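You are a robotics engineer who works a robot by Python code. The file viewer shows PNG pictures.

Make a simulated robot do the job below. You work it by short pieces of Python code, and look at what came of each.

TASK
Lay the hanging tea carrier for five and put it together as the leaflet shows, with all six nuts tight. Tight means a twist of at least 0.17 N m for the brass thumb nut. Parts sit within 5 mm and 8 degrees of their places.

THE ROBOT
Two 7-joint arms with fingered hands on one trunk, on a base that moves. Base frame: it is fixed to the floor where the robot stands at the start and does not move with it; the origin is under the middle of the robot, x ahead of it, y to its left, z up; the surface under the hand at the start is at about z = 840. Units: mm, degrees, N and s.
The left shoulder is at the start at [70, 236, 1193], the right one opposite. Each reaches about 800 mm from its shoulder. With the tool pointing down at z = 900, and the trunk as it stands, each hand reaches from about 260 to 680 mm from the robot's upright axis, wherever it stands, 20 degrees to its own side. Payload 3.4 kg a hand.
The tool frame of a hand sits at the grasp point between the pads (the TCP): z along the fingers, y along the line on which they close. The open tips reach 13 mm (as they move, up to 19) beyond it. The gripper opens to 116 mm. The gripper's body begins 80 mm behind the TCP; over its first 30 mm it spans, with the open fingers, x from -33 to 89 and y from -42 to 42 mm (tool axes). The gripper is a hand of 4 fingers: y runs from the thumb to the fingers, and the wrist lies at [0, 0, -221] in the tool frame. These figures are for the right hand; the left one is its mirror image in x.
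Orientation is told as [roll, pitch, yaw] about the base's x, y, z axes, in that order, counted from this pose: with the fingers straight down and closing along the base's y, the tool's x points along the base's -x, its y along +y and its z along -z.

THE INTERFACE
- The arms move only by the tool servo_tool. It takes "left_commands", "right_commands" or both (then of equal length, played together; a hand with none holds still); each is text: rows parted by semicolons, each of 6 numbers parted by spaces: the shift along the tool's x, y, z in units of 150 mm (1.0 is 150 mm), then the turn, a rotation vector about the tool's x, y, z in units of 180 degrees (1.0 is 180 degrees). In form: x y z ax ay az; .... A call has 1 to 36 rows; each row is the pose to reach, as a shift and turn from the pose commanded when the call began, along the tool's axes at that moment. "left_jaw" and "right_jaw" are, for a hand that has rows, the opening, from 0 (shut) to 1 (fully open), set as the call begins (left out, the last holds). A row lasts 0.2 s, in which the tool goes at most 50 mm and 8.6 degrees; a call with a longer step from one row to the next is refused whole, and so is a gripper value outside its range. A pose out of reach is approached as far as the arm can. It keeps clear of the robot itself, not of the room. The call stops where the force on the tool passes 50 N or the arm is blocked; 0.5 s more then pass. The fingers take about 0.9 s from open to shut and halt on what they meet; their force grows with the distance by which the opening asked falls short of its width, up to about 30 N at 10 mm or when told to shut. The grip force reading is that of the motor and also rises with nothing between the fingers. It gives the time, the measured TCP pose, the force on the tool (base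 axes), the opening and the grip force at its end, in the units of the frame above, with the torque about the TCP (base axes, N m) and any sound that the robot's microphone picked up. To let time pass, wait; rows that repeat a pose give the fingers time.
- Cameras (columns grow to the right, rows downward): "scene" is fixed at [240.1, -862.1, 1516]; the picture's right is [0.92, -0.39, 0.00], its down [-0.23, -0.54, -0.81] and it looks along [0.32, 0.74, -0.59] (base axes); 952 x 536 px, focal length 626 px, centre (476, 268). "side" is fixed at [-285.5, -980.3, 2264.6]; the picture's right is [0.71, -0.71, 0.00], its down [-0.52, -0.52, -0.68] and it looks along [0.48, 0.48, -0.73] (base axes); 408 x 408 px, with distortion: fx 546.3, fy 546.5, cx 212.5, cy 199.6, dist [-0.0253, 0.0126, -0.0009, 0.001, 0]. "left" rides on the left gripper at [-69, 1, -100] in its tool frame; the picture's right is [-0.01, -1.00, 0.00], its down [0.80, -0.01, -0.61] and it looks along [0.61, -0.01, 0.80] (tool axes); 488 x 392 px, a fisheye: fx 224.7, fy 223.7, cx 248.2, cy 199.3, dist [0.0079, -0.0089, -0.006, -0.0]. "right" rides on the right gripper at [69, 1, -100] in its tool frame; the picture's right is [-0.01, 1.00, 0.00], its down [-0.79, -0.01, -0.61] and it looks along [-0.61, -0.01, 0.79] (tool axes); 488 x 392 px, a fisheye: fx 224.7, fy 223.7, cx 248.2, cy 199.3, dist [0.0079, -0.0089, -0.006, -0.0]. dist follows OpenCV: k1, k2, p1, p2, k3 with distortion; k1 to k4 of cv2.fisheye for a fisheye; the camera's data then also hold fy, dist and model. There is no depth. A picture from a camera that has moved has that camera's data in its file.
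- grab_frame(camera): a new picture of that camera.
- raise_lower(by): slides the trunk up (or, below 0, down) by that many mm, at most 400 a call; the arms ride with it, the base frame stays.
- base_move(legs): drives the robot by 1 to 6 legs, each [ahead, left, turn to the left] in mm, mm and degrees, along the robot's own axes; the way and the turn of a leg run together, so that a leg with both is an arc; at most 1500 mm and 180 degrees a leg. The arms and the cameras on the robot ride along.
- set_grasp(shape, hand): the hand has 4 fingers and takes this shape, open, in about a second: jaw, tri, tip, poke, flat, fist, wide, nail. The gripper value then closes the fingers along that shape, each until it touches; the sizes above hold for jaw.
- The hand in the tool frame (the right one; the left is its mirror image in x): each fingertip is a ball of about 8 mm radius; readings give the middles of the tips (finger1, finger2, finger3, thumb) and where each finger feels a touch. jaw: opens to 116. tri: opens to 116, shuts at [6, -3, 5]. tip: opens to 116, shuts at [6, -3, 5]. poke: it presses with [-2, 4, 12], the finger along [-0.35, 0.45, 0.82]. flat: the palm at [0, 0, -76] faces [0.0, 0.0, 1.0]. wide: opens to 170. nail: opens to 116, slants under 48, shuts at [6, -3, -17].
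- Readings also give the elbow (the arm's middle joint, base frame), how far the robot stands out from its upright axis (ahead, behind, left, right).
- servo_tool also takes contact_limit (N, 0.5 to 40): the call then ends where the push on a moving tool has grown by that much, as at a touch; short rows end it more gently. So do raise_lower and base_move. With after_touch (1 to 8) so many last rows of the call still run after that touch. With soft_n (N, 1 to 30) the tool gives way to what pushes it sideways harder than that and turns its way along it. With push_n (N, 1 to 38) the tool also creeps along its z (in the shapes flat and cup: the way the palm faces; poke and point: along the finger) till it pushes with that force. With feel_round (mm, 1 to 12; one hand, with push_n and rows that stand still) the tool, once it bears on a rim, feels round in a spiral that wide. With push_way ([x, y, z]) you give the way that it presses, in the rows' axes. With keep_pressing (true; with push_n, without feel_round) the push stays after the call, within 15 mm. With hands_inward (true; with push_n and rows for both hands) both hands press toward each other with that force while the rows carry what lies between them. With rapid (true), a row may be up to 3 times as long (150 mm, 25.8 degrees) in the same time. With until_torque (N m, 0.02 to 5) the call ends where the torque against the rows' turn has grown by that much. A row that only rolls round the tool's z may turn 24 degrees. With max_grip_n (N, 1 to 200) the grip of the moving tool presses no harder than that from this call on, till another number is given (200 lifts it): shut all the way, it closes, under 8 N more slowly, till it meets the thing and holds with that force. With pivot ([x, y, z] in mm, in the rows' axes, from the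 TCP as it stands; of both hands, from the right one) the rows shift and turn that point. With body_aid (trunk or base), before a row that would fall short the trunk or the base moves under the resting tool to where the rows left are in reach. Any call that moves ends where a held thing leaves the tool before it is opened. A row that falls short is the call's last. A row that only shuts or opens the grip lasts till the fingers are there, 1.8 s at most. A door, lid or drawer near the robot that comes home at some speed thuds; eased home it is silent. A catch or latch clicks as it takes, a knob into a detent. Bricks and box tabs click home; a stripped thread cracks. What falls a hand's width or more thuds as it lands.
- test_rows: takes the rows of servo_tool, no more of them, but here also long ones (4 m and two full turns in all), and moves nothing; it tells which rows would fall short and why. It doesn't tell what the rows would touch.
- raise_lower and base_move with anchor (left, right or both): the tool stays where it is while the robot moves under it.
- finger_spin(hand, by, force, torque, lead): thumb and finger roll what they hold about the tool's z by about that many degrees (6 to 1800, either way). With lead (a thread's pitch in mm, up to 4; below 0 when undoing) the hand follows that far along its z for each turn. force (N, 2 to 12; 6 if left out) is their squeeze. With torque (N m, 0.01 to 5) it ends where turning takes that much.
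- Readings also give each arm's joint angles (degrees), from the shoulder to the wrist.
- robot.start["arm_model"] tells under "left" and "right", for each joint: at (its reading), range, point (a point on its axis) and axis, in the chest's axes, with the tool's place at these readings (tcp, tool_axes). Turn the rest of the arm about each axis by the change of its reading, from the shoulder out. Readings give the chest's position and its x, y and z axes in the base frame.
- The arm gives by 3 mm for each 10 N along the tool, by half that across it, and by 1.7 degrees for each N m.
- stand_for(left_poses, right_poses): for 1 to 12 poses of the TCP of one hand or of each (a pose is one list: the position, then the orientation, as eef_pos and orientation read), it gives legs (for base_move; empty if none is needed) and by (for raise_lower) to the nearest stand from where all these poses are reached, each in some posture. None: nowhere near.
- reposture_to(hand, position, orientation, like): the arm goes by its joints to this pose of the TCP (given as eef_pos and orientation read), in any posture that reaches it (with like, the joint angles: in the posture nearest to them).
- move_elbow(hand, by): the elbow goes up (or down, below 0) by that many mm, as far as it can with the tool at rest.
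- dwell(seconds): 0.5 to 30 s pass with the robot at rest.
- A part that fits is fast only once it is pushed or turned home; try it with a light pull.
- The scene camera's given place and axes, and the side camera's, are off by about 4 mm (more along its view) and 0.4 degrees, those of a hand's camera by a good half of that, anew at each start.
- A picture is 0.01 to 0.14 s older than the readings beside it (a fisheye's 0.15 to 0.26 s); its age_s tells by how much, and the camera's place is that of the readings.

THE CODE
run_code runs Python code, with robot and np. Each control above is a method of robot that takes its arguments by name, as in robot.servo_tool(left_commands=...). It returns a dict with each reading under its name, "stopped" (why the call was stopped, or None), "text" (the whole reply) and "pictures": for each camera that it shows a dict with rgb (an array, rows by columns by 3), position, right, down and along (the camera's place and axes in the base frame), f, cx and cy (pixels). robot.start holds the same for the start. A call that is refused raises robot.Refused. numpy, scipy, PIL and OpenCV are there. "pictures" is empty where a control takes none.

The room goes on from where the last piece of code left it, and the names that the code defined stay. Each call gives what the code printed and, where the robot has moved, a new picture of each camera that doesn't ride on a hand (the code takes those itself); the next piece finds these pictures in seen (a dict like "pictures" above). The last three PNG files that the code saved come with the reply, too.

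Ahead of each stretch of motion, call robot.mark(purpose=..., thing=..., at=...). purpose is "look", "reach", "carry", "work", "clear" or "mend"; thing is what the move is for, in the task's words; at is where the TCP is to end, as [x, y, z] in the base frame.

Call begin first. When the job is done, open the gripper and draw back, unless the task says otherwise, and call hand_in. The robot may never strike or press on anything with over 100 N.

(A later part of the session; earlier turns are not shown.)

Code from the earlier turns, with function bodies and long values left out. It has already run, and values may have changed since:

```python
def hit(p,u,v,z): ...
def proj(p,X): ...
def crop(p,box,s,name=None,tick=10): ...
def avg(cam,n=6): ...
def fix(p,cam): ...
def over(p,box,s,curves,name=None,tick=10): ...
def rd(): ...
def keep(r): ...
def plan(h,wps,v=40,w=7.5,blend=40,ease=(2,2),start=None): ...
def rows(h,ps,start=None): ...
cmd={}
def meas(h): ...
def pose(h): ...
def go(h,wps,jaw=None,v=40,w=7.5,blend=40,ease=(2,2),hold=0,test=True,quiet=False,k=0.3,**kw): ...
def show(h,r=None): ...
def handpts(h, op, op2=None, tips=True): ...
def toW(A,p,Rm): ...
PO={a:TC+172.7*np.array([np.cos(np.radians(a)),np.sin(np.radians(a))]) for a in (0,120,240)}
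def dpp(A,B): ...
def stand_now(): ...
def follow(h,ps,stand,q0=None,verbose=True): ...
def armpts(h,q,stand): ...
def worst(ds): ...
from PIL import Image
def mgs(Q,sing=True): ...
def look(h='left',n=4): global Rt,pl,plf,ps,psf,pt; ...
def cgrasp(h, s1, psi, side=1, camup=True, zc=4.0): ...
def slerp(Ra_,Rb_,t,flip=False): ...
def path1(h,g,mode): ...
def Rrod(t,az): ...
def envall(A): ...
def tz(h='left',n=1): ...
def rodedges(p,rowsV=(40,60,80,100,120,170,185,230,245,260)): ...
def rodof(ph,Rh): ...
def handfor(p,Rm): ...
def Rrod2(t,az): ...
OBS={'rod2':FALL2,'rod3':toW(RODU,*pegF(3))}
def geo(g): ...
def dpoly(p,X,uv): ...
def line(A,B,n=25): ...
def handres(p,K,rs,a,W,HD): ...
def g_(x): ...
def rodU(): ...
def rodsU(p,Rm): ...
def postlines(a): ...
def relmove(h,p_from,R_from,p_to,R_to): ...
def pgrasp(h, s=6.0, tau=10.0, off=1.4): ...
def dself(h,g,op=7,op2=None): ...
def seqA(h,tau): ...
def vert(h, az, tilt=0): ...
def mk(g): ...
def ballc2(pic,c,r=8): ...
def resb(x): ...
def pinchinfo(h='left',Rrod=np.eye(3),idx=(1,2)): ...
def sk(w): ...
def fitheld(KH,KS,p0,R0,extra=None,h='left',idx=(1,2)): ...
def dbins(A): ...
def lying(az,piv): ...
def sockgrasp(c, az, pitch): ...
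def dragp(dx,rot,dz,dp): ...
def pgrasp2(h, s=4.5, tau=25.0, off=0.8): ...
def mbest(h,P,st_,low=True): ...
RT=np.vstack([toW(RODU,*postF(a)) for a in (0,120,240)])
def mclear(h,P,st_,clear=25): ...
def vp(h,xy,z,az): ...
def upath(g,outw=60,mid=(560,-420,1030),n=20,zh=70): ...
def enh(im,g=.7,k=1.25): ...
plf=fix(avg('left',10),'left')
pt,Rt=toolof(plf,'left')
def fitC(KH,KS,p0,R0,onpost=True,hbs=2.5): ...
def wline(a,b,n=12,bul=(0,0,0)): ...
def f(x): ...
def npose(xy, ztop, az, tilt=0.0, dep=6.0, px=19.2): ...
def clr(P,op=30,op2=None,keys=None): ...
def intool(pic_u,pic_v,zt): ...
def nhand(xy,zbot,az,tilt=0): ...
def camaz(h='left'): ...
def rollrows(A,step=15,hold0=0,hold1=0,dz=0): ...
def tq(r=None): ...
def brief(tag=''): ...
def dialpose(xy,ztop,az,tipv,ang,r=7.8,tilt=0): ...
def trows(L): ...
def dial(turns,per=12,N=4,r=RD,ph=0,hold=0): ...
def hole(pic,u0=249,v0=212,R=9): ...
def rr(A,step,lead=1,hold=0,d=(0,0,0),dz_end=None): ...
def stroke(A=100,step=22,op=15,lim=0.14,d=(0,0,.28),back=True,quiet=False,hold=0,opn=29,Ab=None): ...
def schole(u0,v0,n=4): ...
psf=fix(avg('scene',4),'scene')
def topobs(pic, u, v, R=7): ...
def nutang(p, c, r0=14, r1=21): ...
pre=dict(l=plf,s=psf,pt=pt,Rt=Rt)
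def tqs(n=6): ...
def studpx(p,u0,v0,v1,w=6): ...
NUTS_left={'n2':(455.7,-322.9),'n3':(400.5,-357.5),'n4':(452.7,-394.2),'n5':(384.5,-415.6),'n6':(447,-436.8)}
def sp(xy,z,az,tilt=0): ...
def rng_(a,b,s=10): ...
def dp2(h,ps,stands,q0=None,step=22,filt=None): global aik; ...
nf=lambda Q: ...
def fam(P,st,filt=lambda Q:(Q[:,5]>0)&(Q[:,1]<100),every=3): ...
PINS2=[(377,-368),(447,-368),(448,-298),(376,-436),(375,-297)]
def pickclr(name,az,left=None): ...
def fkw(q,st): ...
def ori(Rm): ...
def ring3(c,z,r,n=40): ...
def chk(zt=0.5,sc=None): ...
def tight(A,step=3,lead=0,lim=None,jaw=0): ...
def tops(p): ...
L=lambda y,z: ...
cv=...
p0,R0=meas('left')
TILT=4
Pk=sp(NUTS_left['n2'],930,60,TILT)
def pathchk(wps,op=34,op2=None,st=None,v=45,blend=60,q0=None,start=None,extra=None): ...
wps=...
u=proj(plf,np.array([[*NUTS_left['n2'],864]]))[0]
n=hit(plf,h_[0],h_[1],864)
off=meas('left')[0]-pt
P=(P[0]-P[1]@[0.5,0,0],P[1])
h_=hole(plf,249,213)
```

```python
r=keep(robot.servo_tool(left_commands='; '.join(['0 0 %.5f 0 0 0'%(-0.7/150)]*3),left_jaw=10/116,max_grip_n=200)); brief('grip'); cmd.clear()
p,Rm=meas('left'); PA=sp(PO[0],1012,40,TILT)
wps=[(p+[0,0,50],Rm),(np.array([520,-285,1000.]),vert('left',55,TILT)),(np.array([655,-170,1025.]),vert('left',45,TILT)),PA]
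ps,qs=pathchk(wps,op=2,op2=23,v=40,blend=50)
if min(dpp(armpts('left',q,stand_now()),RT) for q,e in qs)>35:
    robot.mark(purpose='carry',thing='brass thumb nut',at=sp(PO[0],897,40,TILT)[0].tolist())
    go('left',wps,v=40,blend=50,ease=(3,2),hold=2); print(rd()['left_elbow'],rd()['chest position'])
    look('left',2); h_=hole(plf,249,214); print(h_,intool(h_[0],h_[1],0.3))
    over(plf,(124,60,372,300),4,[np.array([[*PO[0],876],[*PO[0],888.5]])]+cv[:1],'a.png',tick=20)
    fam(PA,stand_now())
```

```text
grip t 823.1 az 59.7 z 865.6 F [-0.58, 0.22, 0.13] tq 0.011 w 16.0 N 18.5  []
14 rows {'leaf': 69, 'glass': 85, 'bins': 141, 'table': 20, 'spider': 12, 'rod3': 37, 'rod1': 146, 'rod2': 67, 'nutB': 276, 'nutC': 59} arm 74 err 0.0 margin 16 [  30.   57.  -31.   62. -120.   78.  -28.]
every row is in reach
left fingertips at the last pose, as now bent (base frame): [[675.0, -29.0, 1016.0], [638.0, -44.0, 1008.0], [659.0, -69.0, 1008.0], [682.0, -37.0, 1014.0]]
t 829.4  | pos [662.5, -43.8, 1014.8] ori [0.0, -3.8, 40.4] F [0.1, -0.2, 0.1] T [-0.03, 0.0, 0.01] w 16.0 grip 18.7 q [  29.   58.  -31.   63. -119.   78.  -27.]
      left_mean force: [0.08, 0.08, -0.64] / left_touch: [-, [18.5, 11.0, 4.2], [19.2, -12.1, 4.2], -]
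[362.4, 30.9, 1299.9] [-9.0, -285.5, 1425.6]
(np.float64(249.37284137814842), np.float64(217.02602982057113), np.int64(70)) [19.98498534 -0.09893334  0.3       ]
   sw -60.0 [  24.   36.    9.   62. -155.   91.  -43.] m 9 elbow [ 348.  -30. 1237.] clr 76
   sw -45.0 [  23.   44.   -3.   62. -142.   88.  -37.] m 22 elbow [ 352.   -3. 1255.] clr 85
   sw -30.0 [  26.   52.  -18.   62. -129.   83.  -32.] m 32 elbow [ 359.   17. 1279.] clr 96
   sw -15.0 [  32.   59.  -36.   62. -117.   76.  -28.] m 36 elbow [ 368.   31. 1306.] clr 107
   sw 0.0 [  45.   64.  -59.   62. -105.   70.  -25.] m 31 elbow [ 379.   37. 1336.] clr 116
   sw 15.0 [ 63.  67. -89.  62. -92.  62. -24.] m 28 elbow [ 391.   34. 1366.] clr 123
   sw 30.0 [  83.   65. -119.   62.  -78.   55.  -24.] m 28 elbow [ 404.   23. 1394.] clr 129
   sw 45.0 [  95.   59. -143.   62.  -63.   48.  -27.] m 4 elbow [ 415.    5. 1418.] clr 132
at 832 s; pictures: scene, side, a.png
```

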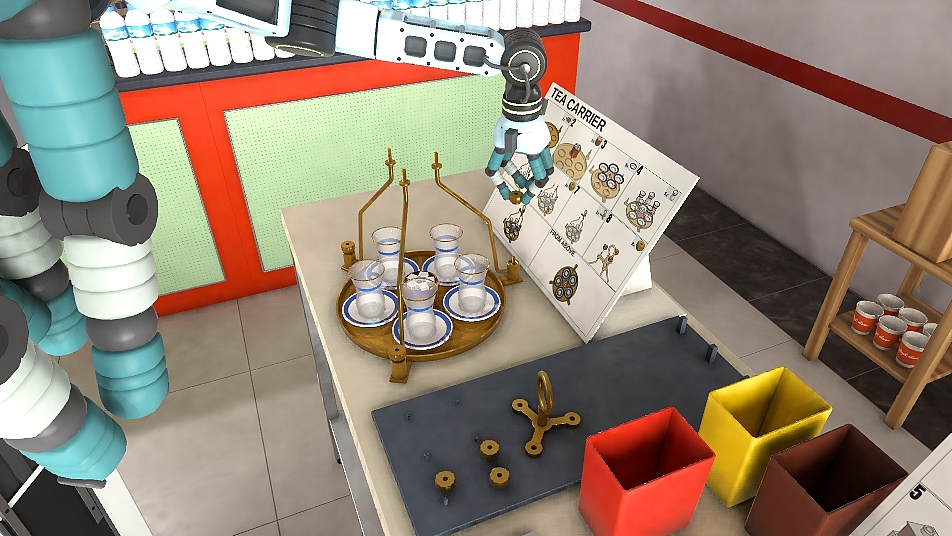

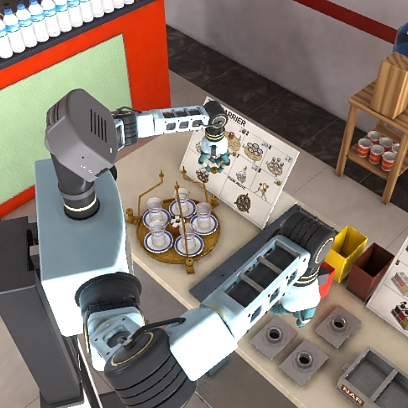

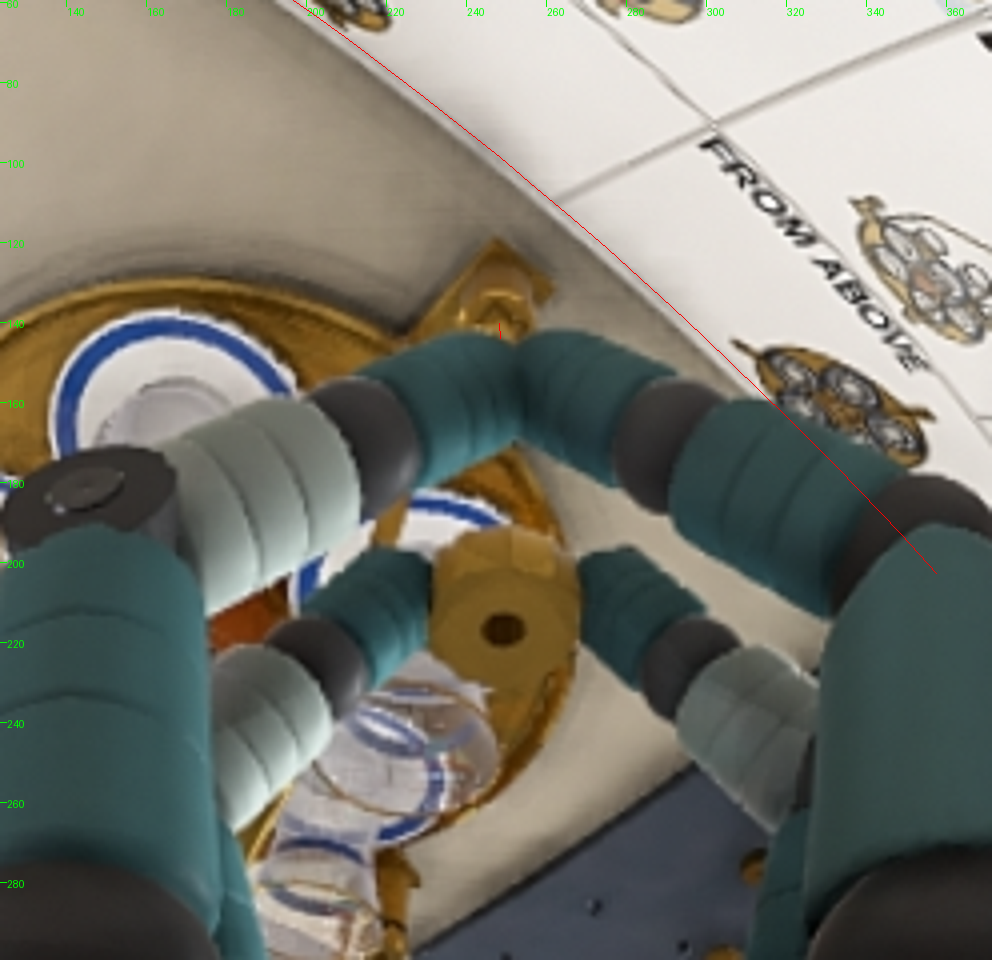

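```python
print([hit(plf,u,v,842).round(1) for u,v in ((200,63.5),(240,95.3),(280,129.5))])
r=keep(robot.move_elbow(hand='left',by=85)); show('left'); print(r['left_elbow'],r['stopped'])
q=np.array(r['left_joint angles']); s_=stand_now(); c=dpp(armpts('left',q,(s_[0],s_[1],s_[2],s_[3]-120)),RT); print('clearance when down',c)
if c>20:
    r=keep(robot.raise_lower(by=-88)); cmd.clear(); show('left'); print(r['left_elbow'],r['stopped'],r['chest position'])
    look('left',2); h_=hole(plf,249,216); print(h_,pt)
    over(plf,(174,100,324,250),6,[np.array([[*PO[0],876],[*PO[0],888.5]]),ring3(PO[0],876,11)]+cv[:1],'a.png',tick=20)
    over(psf,(400,110,570,300),6,[np.array([[*PO[0],876],[*PO[0],930]])],'b.png',tick=20)
```

```text
[array([680.4,  43.7, 842. ]), array([679.1, -18.2, 842. ]), array([678.7, -83.8, 842. ])]
t 836.1  | pos [662.3, -43.4, 1015.1] ori [-0.1, -4.0, 40.3] F [0.5, -0.5, -0.5] T [0.03, -0.01, 0.03] w 16.0 grip 17.9 q [  73.   67. -104.   64.  -86.   59.  -23.]
      left_touch: [-, [17.5, 10.6, 4.7], [18.9, -12.6, 4.1], -]
[395.4, 34.0, 1380.4] None
clearance when down 29.89932581807352
t 838.2  | pos [664.1, -43.1, 926.4] ori [-0.1, -4.0, 40.3] F [-0.7, 0.6, -0.3] T [0.01, 0.0, 0.02] w 16.0 grip 18.7 q [  75.   67. -106.   64.  -86.   59.  -23.]
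      left_touch: [-, [18.3, 10.8, 4.1], [18.5, -12.0, 3.7], -]
[393.6, 31.5, 1292.2] None [-9.0, -284.1, 1335.8]
(np.float64(249.39765277215702), np.float64(217.17660866046134), np.int64(69)) [664.02822269 -43.47216502 926.0110687 ]
at 841 s; pictures: scene, side, a.png, b.png
```

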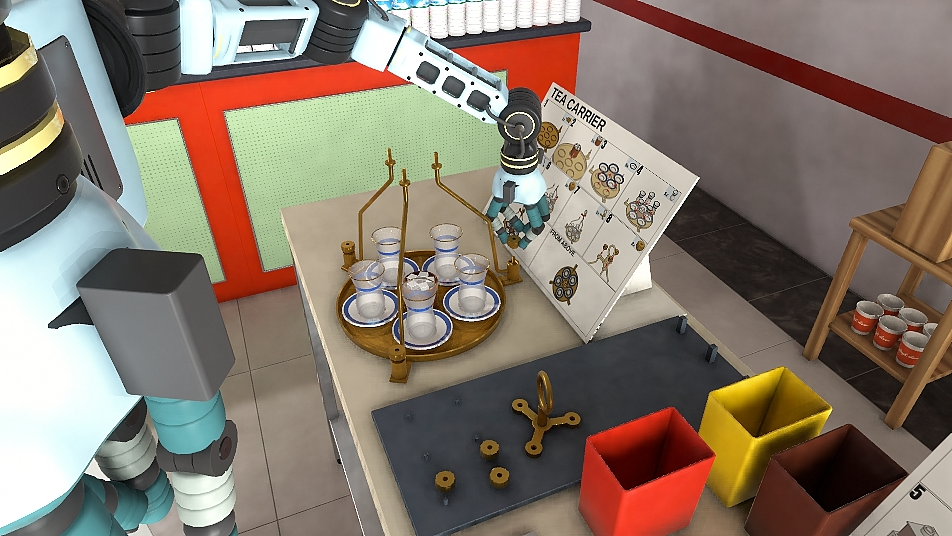

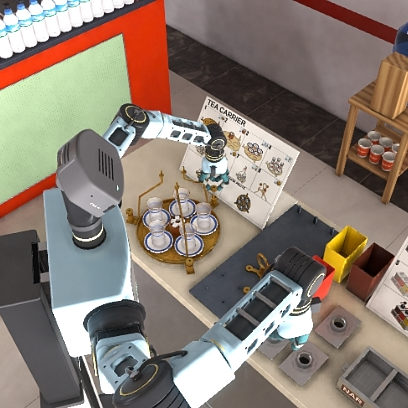

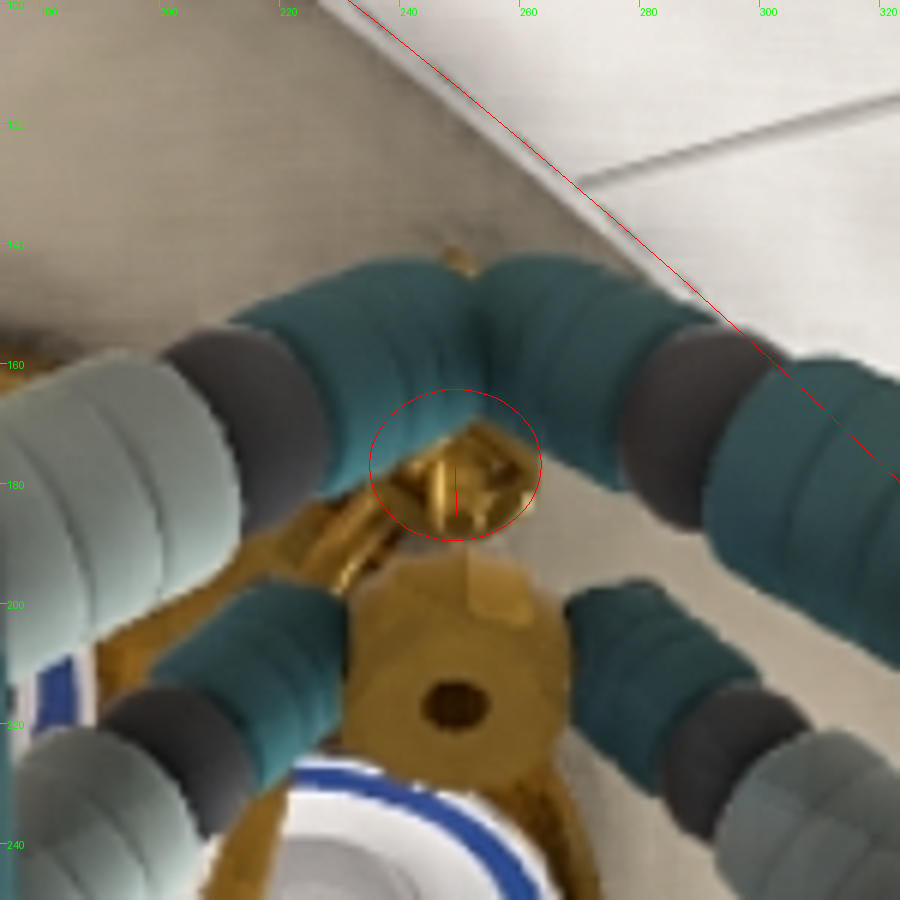

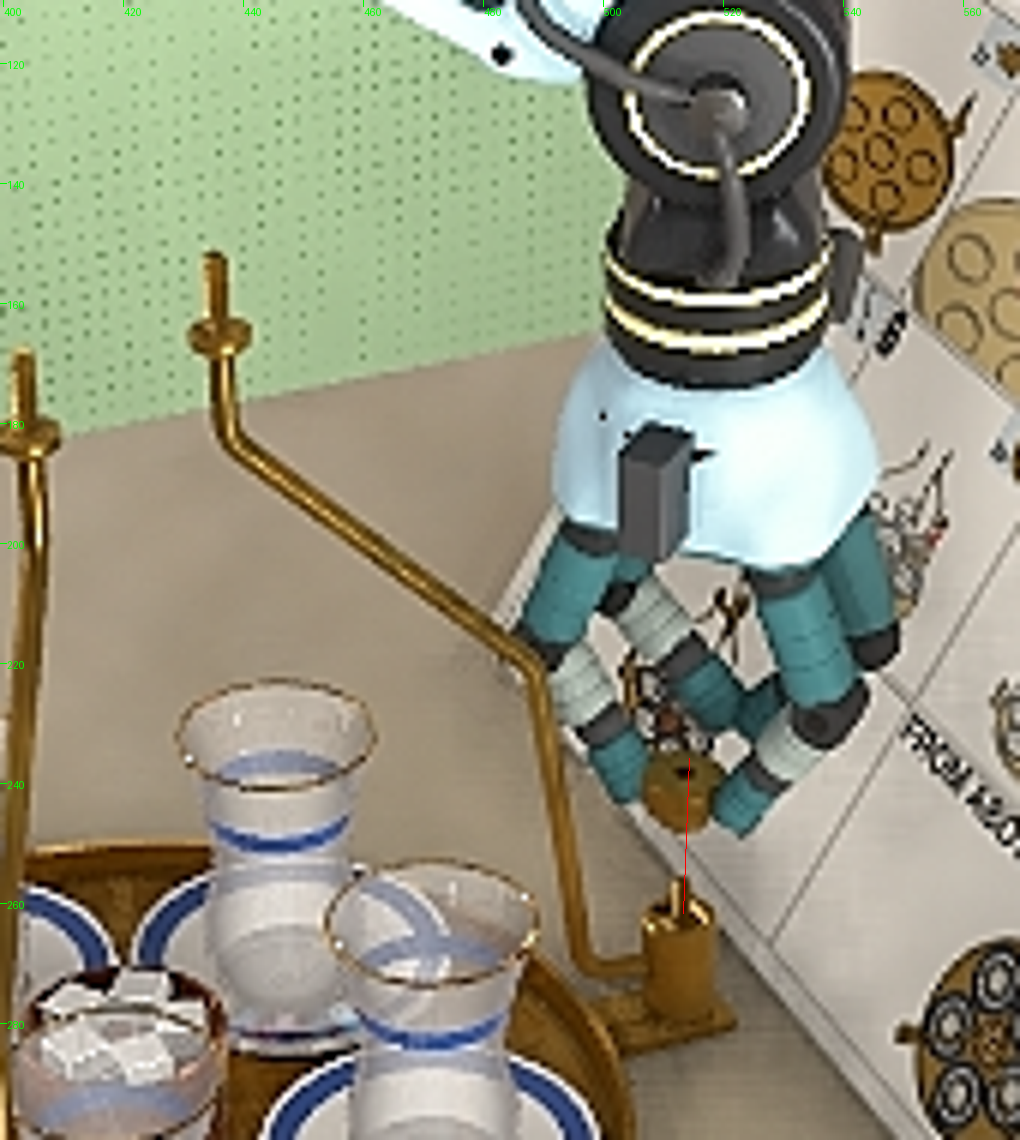

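```python
p,Rm=pose('left'); tgt=p+[-0.3,-0.3,0]; z0=p[2]
go('left',[(np.r_[tgt[:2],z0-18],Rm),(np.r_[tgt[:2],z0-29.3],Rm)],v=4.5,blend=2,ease=(0,1),hold=2,contact_limit=2)
brief('down'); look('left',2); print(pt,hole(plf,249,216),rd()['left_elbow'],dpp(armpts('left',rd()['left_joint angles'],stand_now()),RT))
im=Image.new('RGB',(1400,800))
im.paste(crop(plf,(208,160,288,240),10),(0,0))
im.paste(over(psf,(485,220,545,290),10,[np.array([[*PO[0],876],[*PO[0],913]])]),(800,0)); im.save('a.png')
```

```text
t 845.6 STOP:stopped in row 8 (left hand): the force on the tool changed by as much as was asked; the commanded pose now lies on the row's line, as far along as the tool got | pos [661.8, -44.0, 903.9] ori [-0.1, -4.0, 40.3] F [0.0, -0.8, -1.8] T [0.0, -0.05, 0.07] w 16.0 grip 18.4 q [  71.   65. -106.   60.  -84.   56.  -24.]
      left_touch: [-, [18.3, 11.1, 3.9], [18.7, -12.6, 3.9], -]
down t 845.6 az 40.3 z 903.9 F [0.0, -0.8, -1.8] tq 0.059 w 16.0 N 18.4 STOP stopped in row 8 (left hand): the force on the tool changed by as much []
[663.54484367 -43.43813967 903.98488433] (np.float64(249.45011790313805), np.float64(217.12044259024125), np.int64(71)) [397.3, 25.7, 1283.7] 39.336589508670556
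at 848 s; pictures: scene, side, a.png
```

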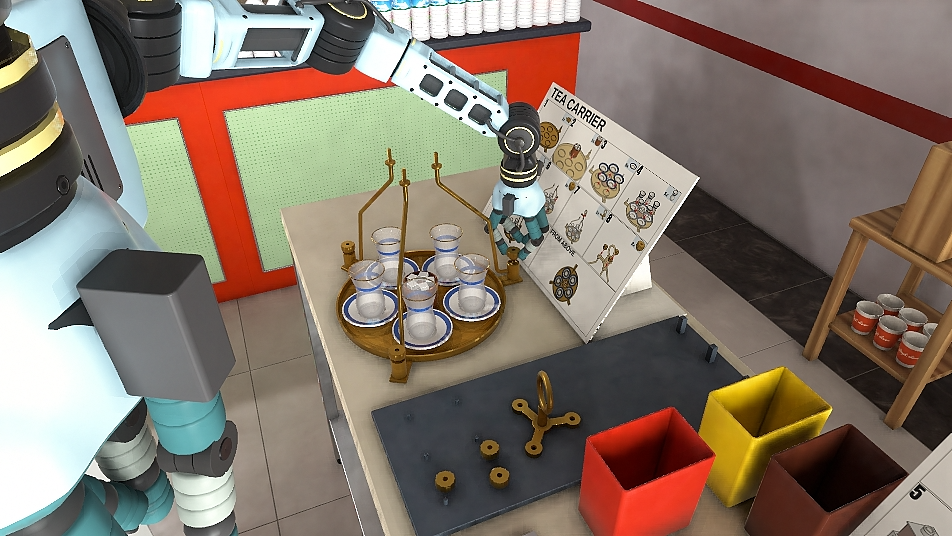

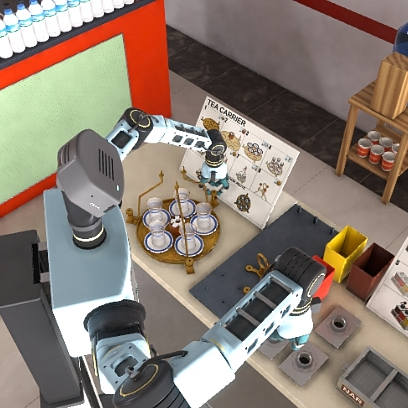

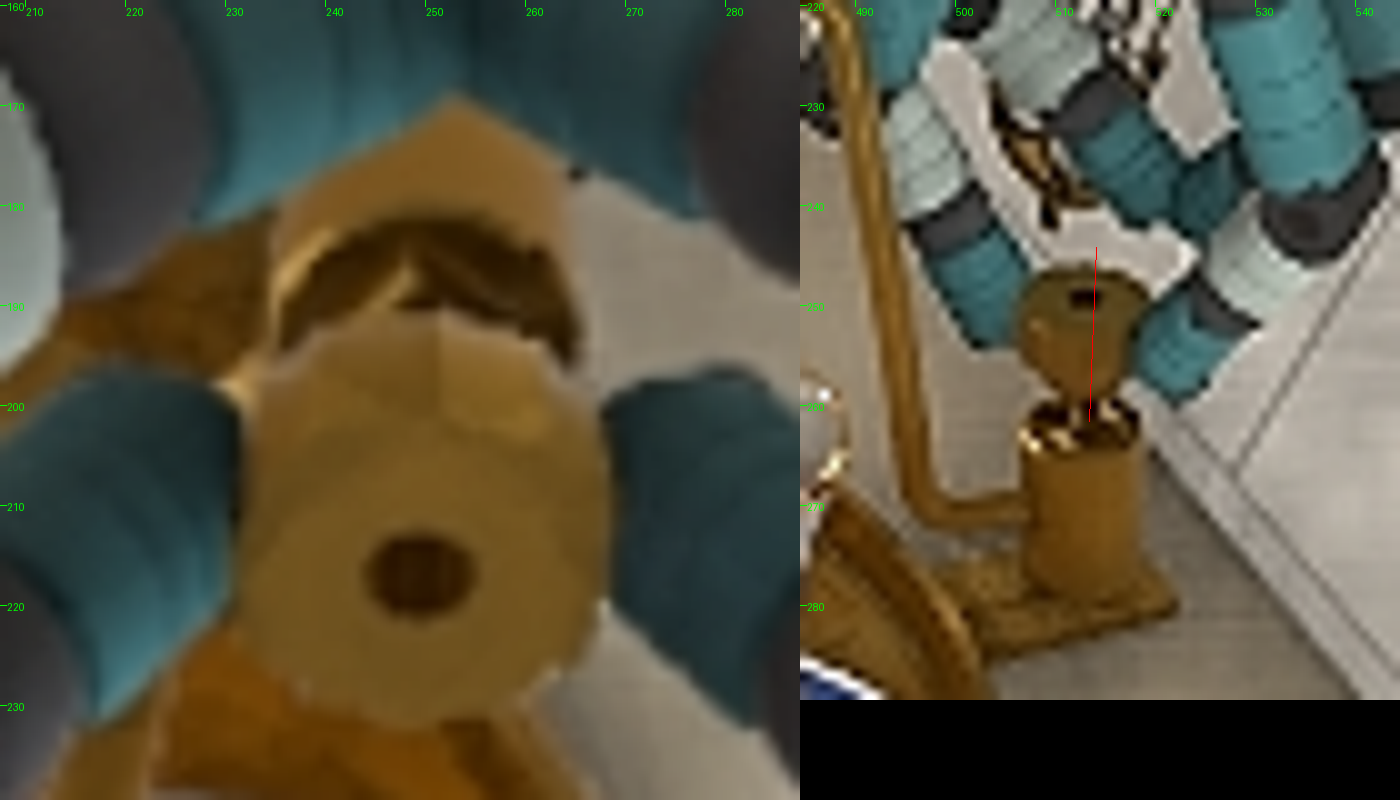

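```python
cmd.clear()
dd=lambda w: meas('left')[1].T@np.array(w,float)
def wmove(w,n,hold=2,**kw):
    d=dd(w)/150; t=list(np.linspace(0,1,n+1)[1:])+[1]*hold
    r=keep(robot.servo_tool(left_commands='; '.join('%.5f %.5f %.5f 0 0 0'%tuple(d*a) for a in t),**kw)); cmd.clear(); brief('move'); return r
wmove([0,-0.2,-6.6],4,contact_limit=3)
look('left',2); print(pt,hole(plf,249,216),rd()['left_elbow'])
im=Image.new('RGB',(1400,800))
im.paste(crop(plf,(208,160,288,240),10),(0,0))
im.paste(over(psf,(485,220,545,290),10,[np.array([[*PO[0],876],[*PO[0],913]])]),(800,0)); im.save('a.png')
```

```text
move t 851.8 az 40.2 z 898.0 F [0.27, -0.49, -0.53] tq 0.0 w 16.0 N 18.5  []
[663.36980762 -42.57707469 895.9556394 ] (np.float64(249.39630232780917), np.float64(217.23143979308364), np.int64(71)) [399.7, 22.3, 1279.8]
at 855 s; pictures: scene, side, a.png
```

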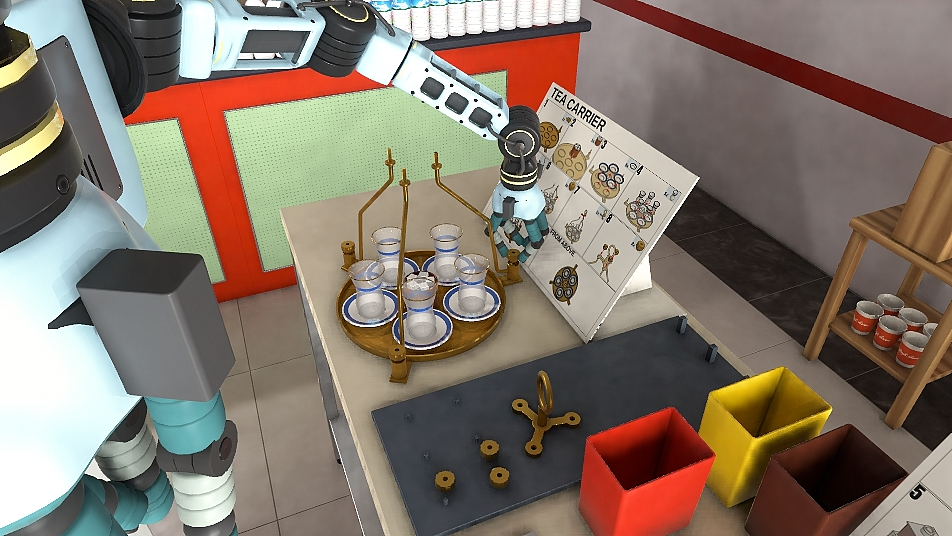

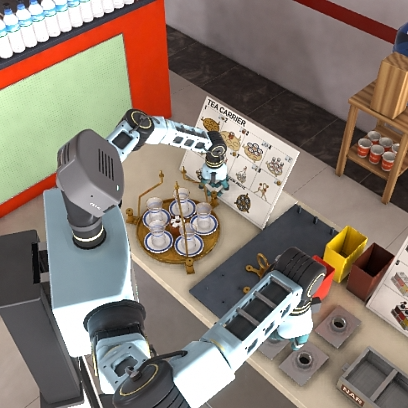

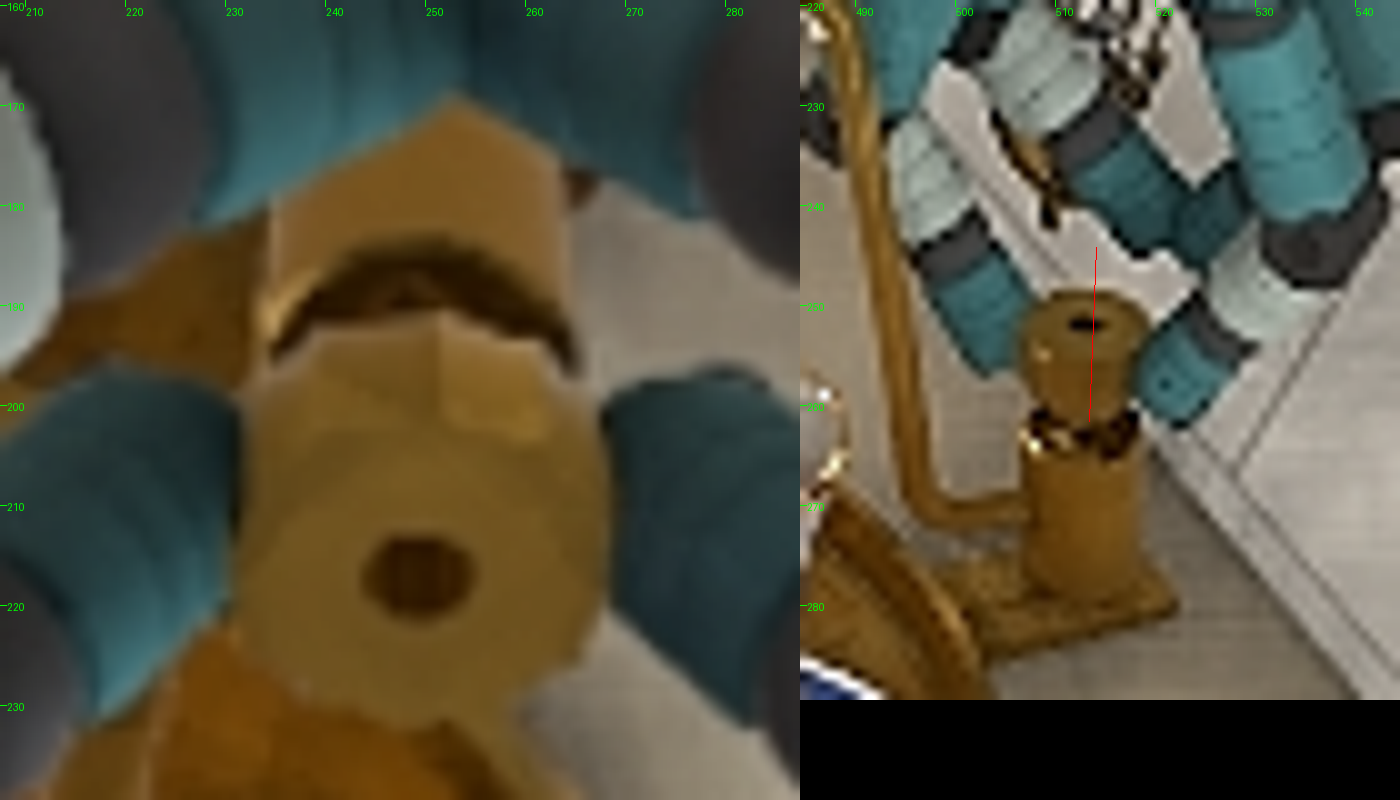

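```python
AX=vert('left',0,TILT).T@np.array([0,0,-1.]); print(AX)
def rr(A,step,lead=1,hold=0,d=(0,0,0)):
    n=max(1,int(np.ceil(abs(A)/step-1e-6))); w=np.r_[.6,np.ones(n-1),.5] if n>=3 else np.ones(n); a=np.r_[[np.sign(A)*.3]*lead,np.cumsum(w)/w.sum()*A]; a=np.r_[a,[A]*hold]
    return '; '.join('%.5f %.5f %.5f %.5f %.5f %.5f'%(*(np.array(d)*min(1,abs(v/A)*1.5)/150),*(AX*v/180)) for v in a)
PIV=[18.7,-0.1,0]
robot.mark(purpose='work',thing='brass thumb nut on the far rod',at=sp(PO[0],892,0,TILT)[0].tolist())
r=keep(robot.servo_tool(left_commands=rr(84,15,lead=0,d=AX*1.2,hold=1),pivot=PIV,until_torque=0.14,rapid=True)); brief('turn'); cmd.clear(); print(r['left_orientation'],r['left_elbow'],r.get('left_touch'))
if not r['stopped']:
    r=keep(robot.servo_tool(left_commands=rr(-88,22,lead=1,hold=2,d=AX*.3),pivot=PIV,left_jaw=28/116,rapid=True)); brief('back'); print(r.get('left_touch'))
chk(zt=-0.5,sc=(485,220,545,290))
```

```text
[0.06975647 0.         0.99756405]
turn t 857.4 az -43.6 z 896.7 F [-0.1, -2.5, -0.2] tq 0.025 w 16.0 N 19.1  []
[0.0, -4.0, -43.6] [398.9, 22.1, 1275.5] [None, [17.8, 11.4, 4.6], [18.6, -12.0, 3.6], None]
back t 859.5 az 44.4 z 896.3 F [-0.28, -0.01, 0.09] tq -0.026 w 26.7 N 0.1  []
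None
pt [662.7 -43.1 896.5] hole [250.4 217.4  70. ] [19.54 -0.7  -0.5 ] tops [435.5, 388.9, 403.46] elbow [397.9, 17.1, 1276.6] [71.3, 63.9, -106.5, 58.9, -83.3, 55.8, -20.3]
at 860 s; pictures: scene, side, a.png
```

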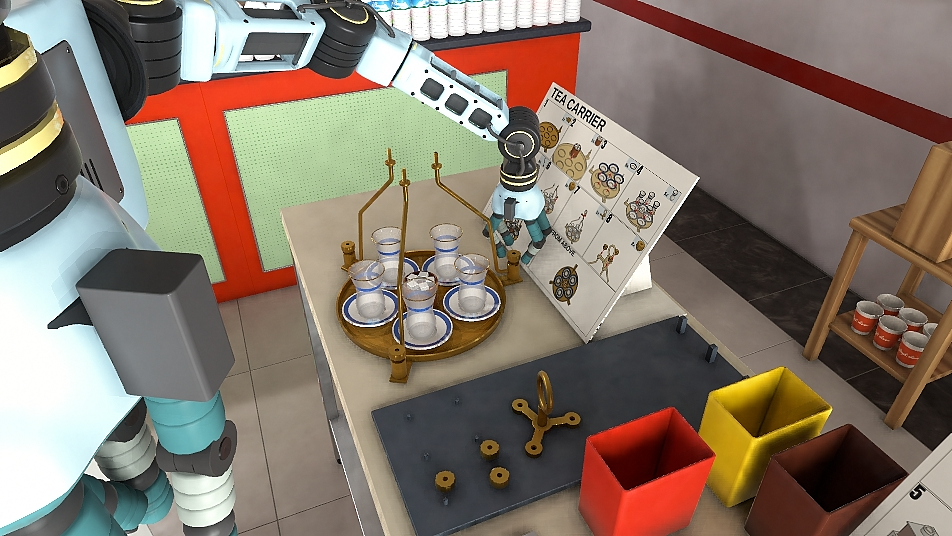

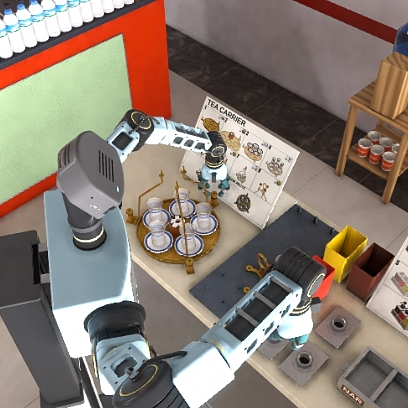

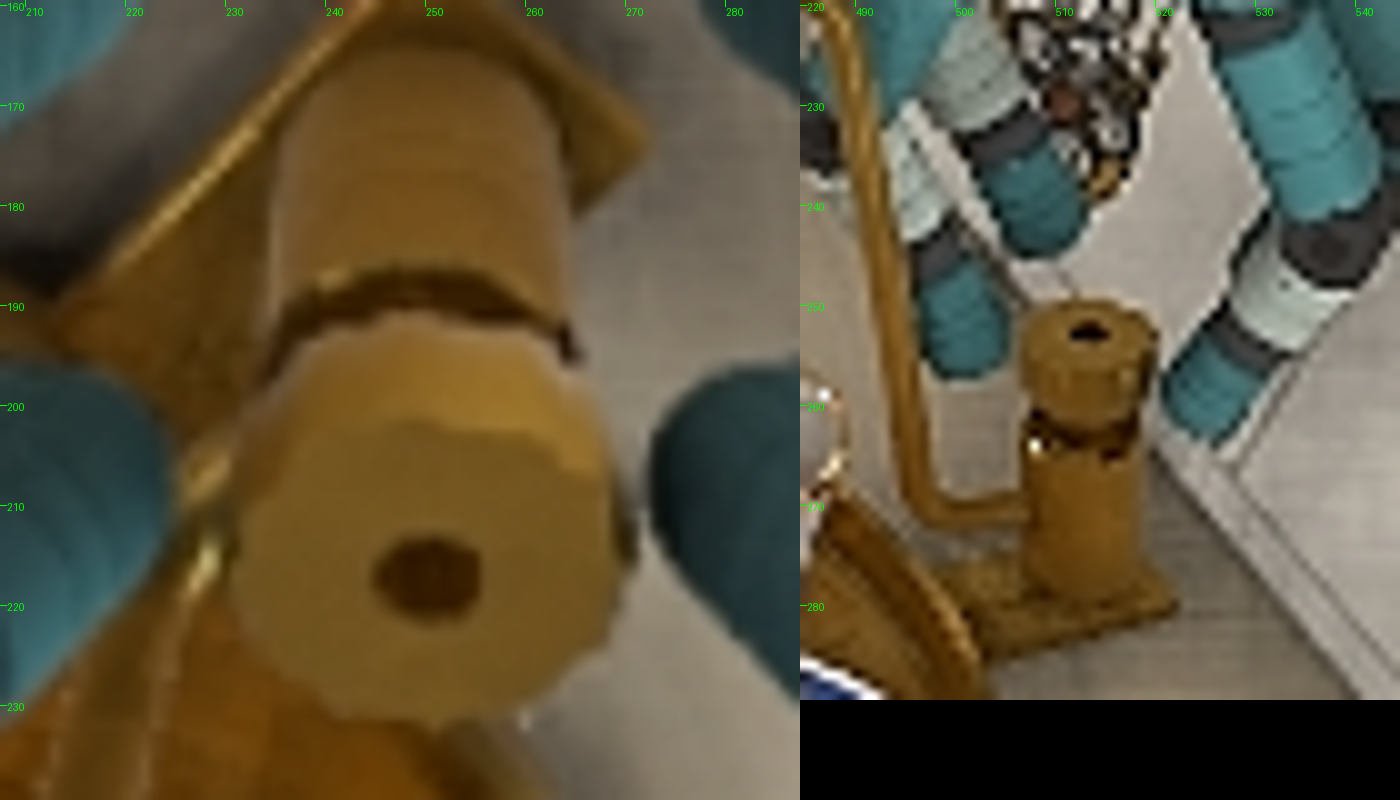

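```python
def run(n,A=88,dw=(0,0,0),lim=0.12,op=11,opn=28,step=22,dz=None,guard=None):
    dz=A/360 if dz is None else dz
    for i in range(n):
        Rm=meas('left')[1]; d=Rm.T@np.array(dw,float) if i==0 else np.zeros(3)
        r=keep(robot.servo_tool(left_commands=rr(A,step,lead=2,d=d),pivot=PIV,left_jaw=op/116,max_grip_n=200,until_torque=lim,rapid=True)); brief('turn'); cmd.clear()
        if r['stopped']: return False
        r=keep(robot.servo_tool(left_commands=rr(-A,23,lead=1,hold=2 if i==n-1 else 0,d=AX*dz),pivot=PIV,left_jaw=opn/116,rapid=True))
        if r['stopped']: brief('back'); return False
        if guard and not guard(r): print('guard',r['left_elbow']); return False
    return True
gA=lambda r: r['left_elbow'][2]>1250
run(6,dw=(0.2,-0.9,0),guard=gA)
chk(zt=-0.8,sc=(485,220,545,290))
```

```text
turn t 861.5 az -43.7 z 897.9 F [0.1, -0.2, 1.5] tq 0.039 w 11.6 N 0.0  []
turn t 865.3 az -43.7 z 895.1 F [-0.4, -0.7, -0.4] tq 0.035 w 16.5 N 16.6  []
turn t 869.1 az -43.8 z 895.0 F [-0.1, 1.2, -0.6] tq 0.015 w 15.6 N 14.6  []
turn t 873.1 az -43.8 z 894.5 F [1.9, -0.4, 0.1] tq -0.001 w 16.8 N 17.5  []
turn t 876.6 az -43.7 z 896.4 F [0.7, -2.7, -3.3] tq 0.032 w 16.1 N 15.5  []
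turn t 880.2 az -43.8 z 896.0 F [0.0, 1.9, -0.9] tq 0.026 w 15.7 N 14.5  []
pt [662.1 -43.5 893.6] hole [249.4 218.3  67. ] [20.   -0.11 -0.8 ] tops [435.49, 388.89, 403.45] elbow [400.2, 20.8, 1276.4] [69.1, 63.5, -104.1, 58.2, -84.4, 55.5, -20.3]
at 882 s; pictures: scene, side, a.png
```

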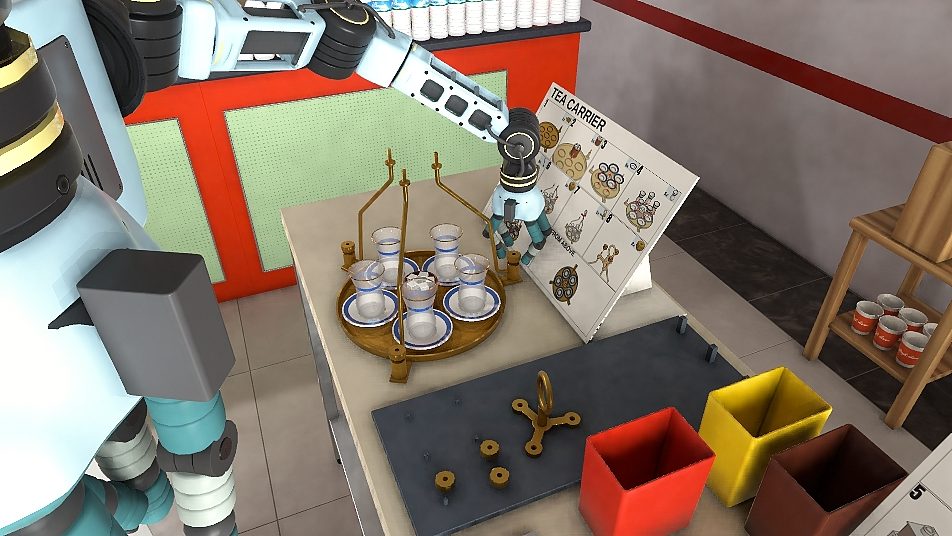

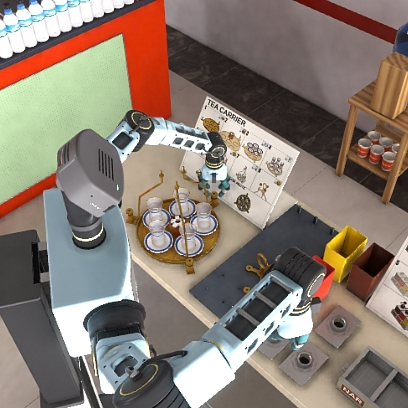

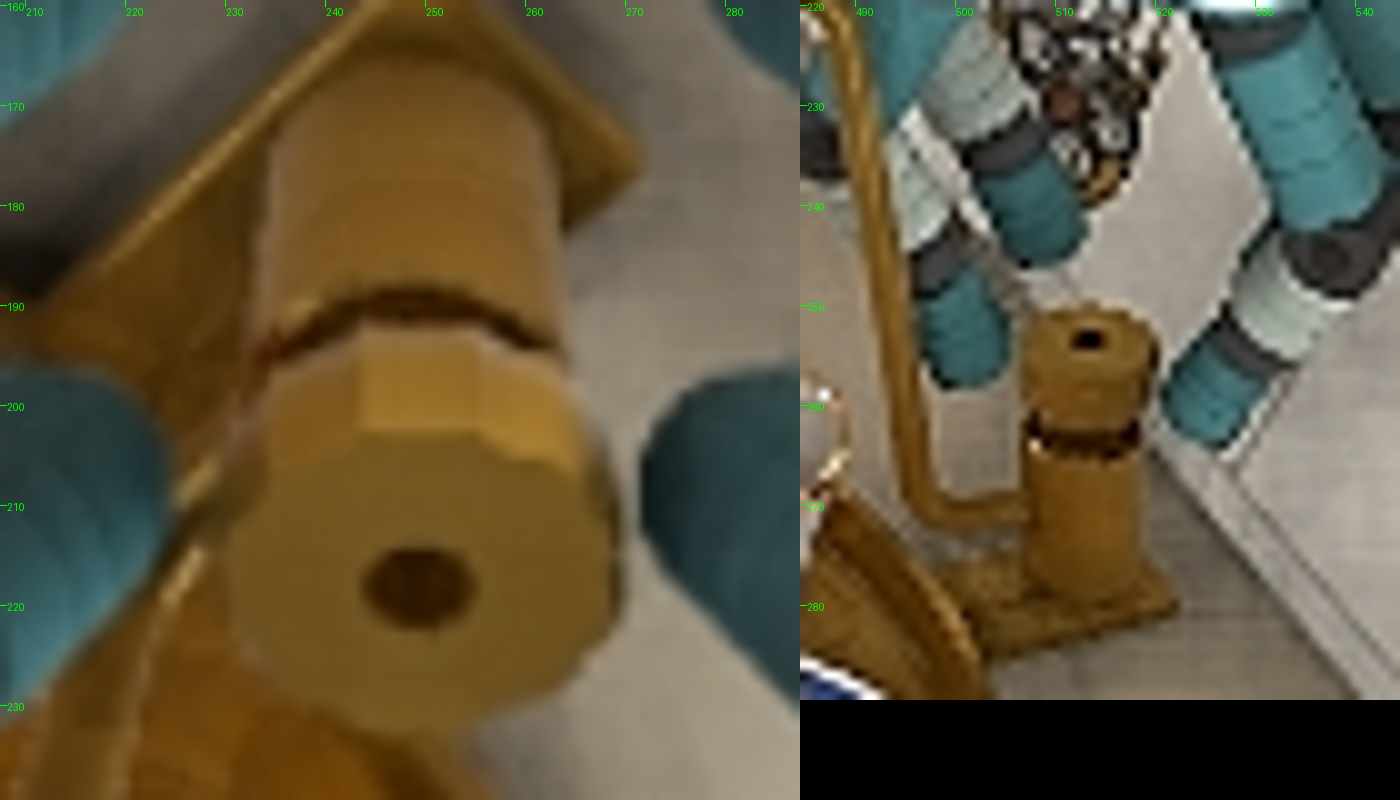

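```python
ok=run(8,op=10,dz=0.15,guard=gA)
chk(zt=-0.5,sc=(485,220,545,290))
```

```text
turn t 884.0 az -43.8 z 893.6 F [-0.9, -0.3, 0.5] tq 0.044 w 14.7 N 14.6  []
turn t 887.6 az -43.6 z 894.5 F [0.0, -1.2, -2.3] tq 0.034 w 15.6 N 17.7  []
turn t 891.4 az -43.8 z 894.8 F [-1.3, -1.4, -2.7] tq 0.054 w 16.3 N 18.6  []
turn t 895.7 az -43.8 z 893.6 F [0.1, -1.8, -0.6] tq 0.007 w 14.9 N 15.4  []
turn t 899.4 az -43.7 z 894.5 F [-0.9, 1.3, -2.0] tq 0.016 w 15.3 N 16.4  []
turn t 903.1 az -43.8 z 895.1 F [-3.6, -0.9, -1.4] tq -0.018 w 16.2 N 17.0  []
turn t 907.1 az -43.8 z 893.7 F [-1.8, -1.5, -1.5] tq 0.017 w 14.4 N 13.4  []
turn t 910.9 az -44.0 z 892.8 F [2.5, -2.7, -0.7] tq -0.014 w 15.7 N 17.7  []
pt [661.9 -43.5 893. ] hole [248.9 216.4  73. ] [18.79  0.21 -0.5 ] tops [435.5, 388.9, 403.35] elbow [401.7, 17.9, 1278.7] [70.5, 63.0, -106.7, 57.8, -83.1, 55.0, -20.2]
at 913 s; pictures: scene, side, a.png
```

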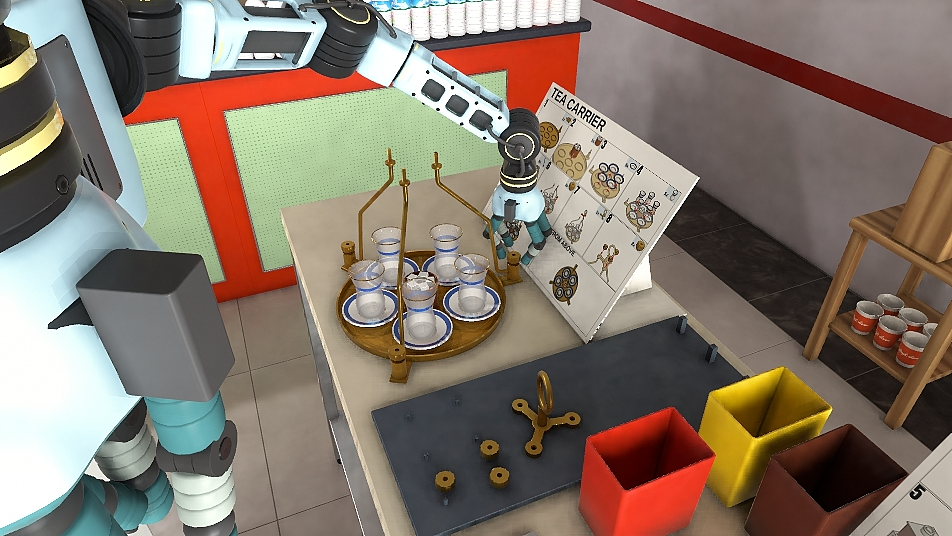

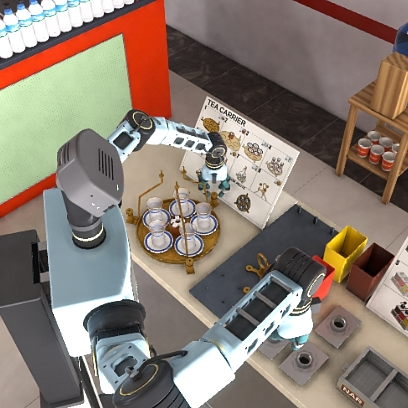

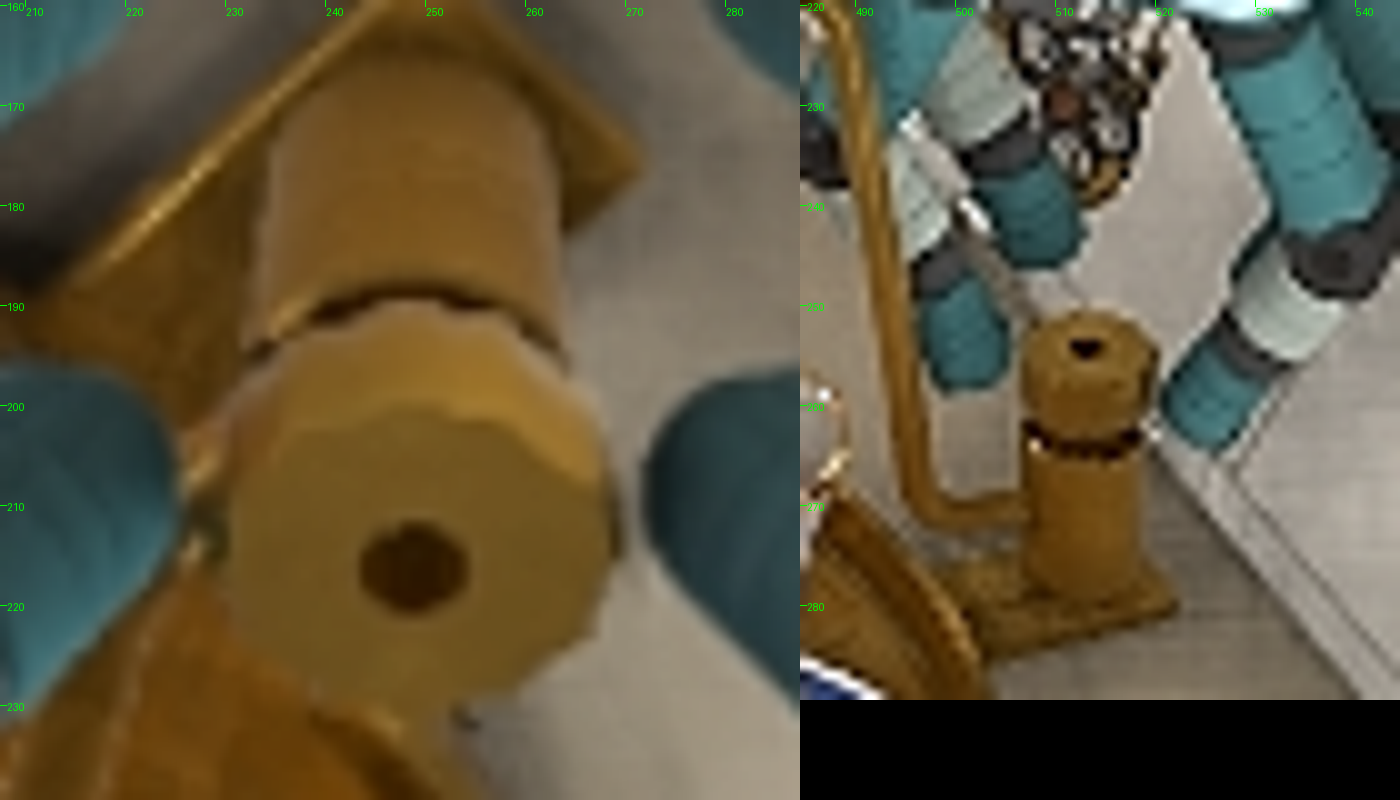

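```python
def collar(p,u0,v0):
    a=p['rgb'].astype(float); m=np.clip((a[...,0]-a[...,1])+17,0,30)/30; u,v=u0,v0
    for it in range(4):
        yy,xx=np.mgrid[int(v)-8:int(v)+9,int(u)-10:int(u)+11]; w=m[yy,xx]*np.clip((np.abs(xx-u)-2.5)/1.0,0,1)*np.clip((7.5-np.abs(xx-u)),0,1)*np.clip((6-np.abs(yy-v)),0,1)
        Lm=w*(xx<u); Rm_=w*(xx>=u); v=(w*yy).sum()/w.sum()
        ww=m[yy,xx]*np.clip(2.5-np.abs(yy-v),0,1)*np.clip((8.5-np.abs(xx-u)),0,1); u=(ww*xx).sum()/ww.sum()
    return round(float(u),2),round(float(v),2)
def cols(p=None):
    p=p or fix(avg('scene',2),'scene'); c=[collar(p,437,165),collar(p,390,162),collar(p,404,182)]; return c
print(cols(psf),proj(psf,np.array([[518.8,-56.2,1088.3],[456.4,-20.2,1088.3],[456.4,-92.2,1088.3]])).round(2).tolist(),cols(pre['s']))
for i in range(4):
    ok=run(1,op=9,dz=0.15,step=12,guard=gA); print(cols())
    if not ok: break
```

```text
[(436.17, 165.55), (389.61, 162.18), (405.55, 185.79)] [[438.6, 166.05], [391.43, 163.6], [406.08, 184.63]] [(436.23, 165.6), (393.29, 163.36), (408.9, 185.86)]
turn t 915.7 az -43.8 z 893.2 F [-0.2, -1.7, 0.0] tq -0.016 w 13.8 N 14.4  []
[(436.16, 165.56), (389.61, 162.11), (405.51, 185.76)]
turn t 920.3 az -43.8 z 894.9 F [-0.5, -0.8, 0.3] tq 0.023 w 13.8 N 14.2  []
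[(436.69, 164.97), (389.55, 162.08), (405.37, 185.74)]
turn t 924.9 az -43.6 z 893.8 F [-0.6, -0.6, -0.2] tq 0.074 w 13.3 N 12.3  []
[(437.78, 162.89), (389.54, 162.03), (405.49, 185.77)]
turn t 929.5 az -43.6 z 892.4 F [-0.7, -0.5, 0.0] tq 0.124 w 13.2 N 12.9  []
[(437.27, 161.68), (389.57, 162.06), (405.46, 185.76)]
at 932 s; pictures: scene, side
```

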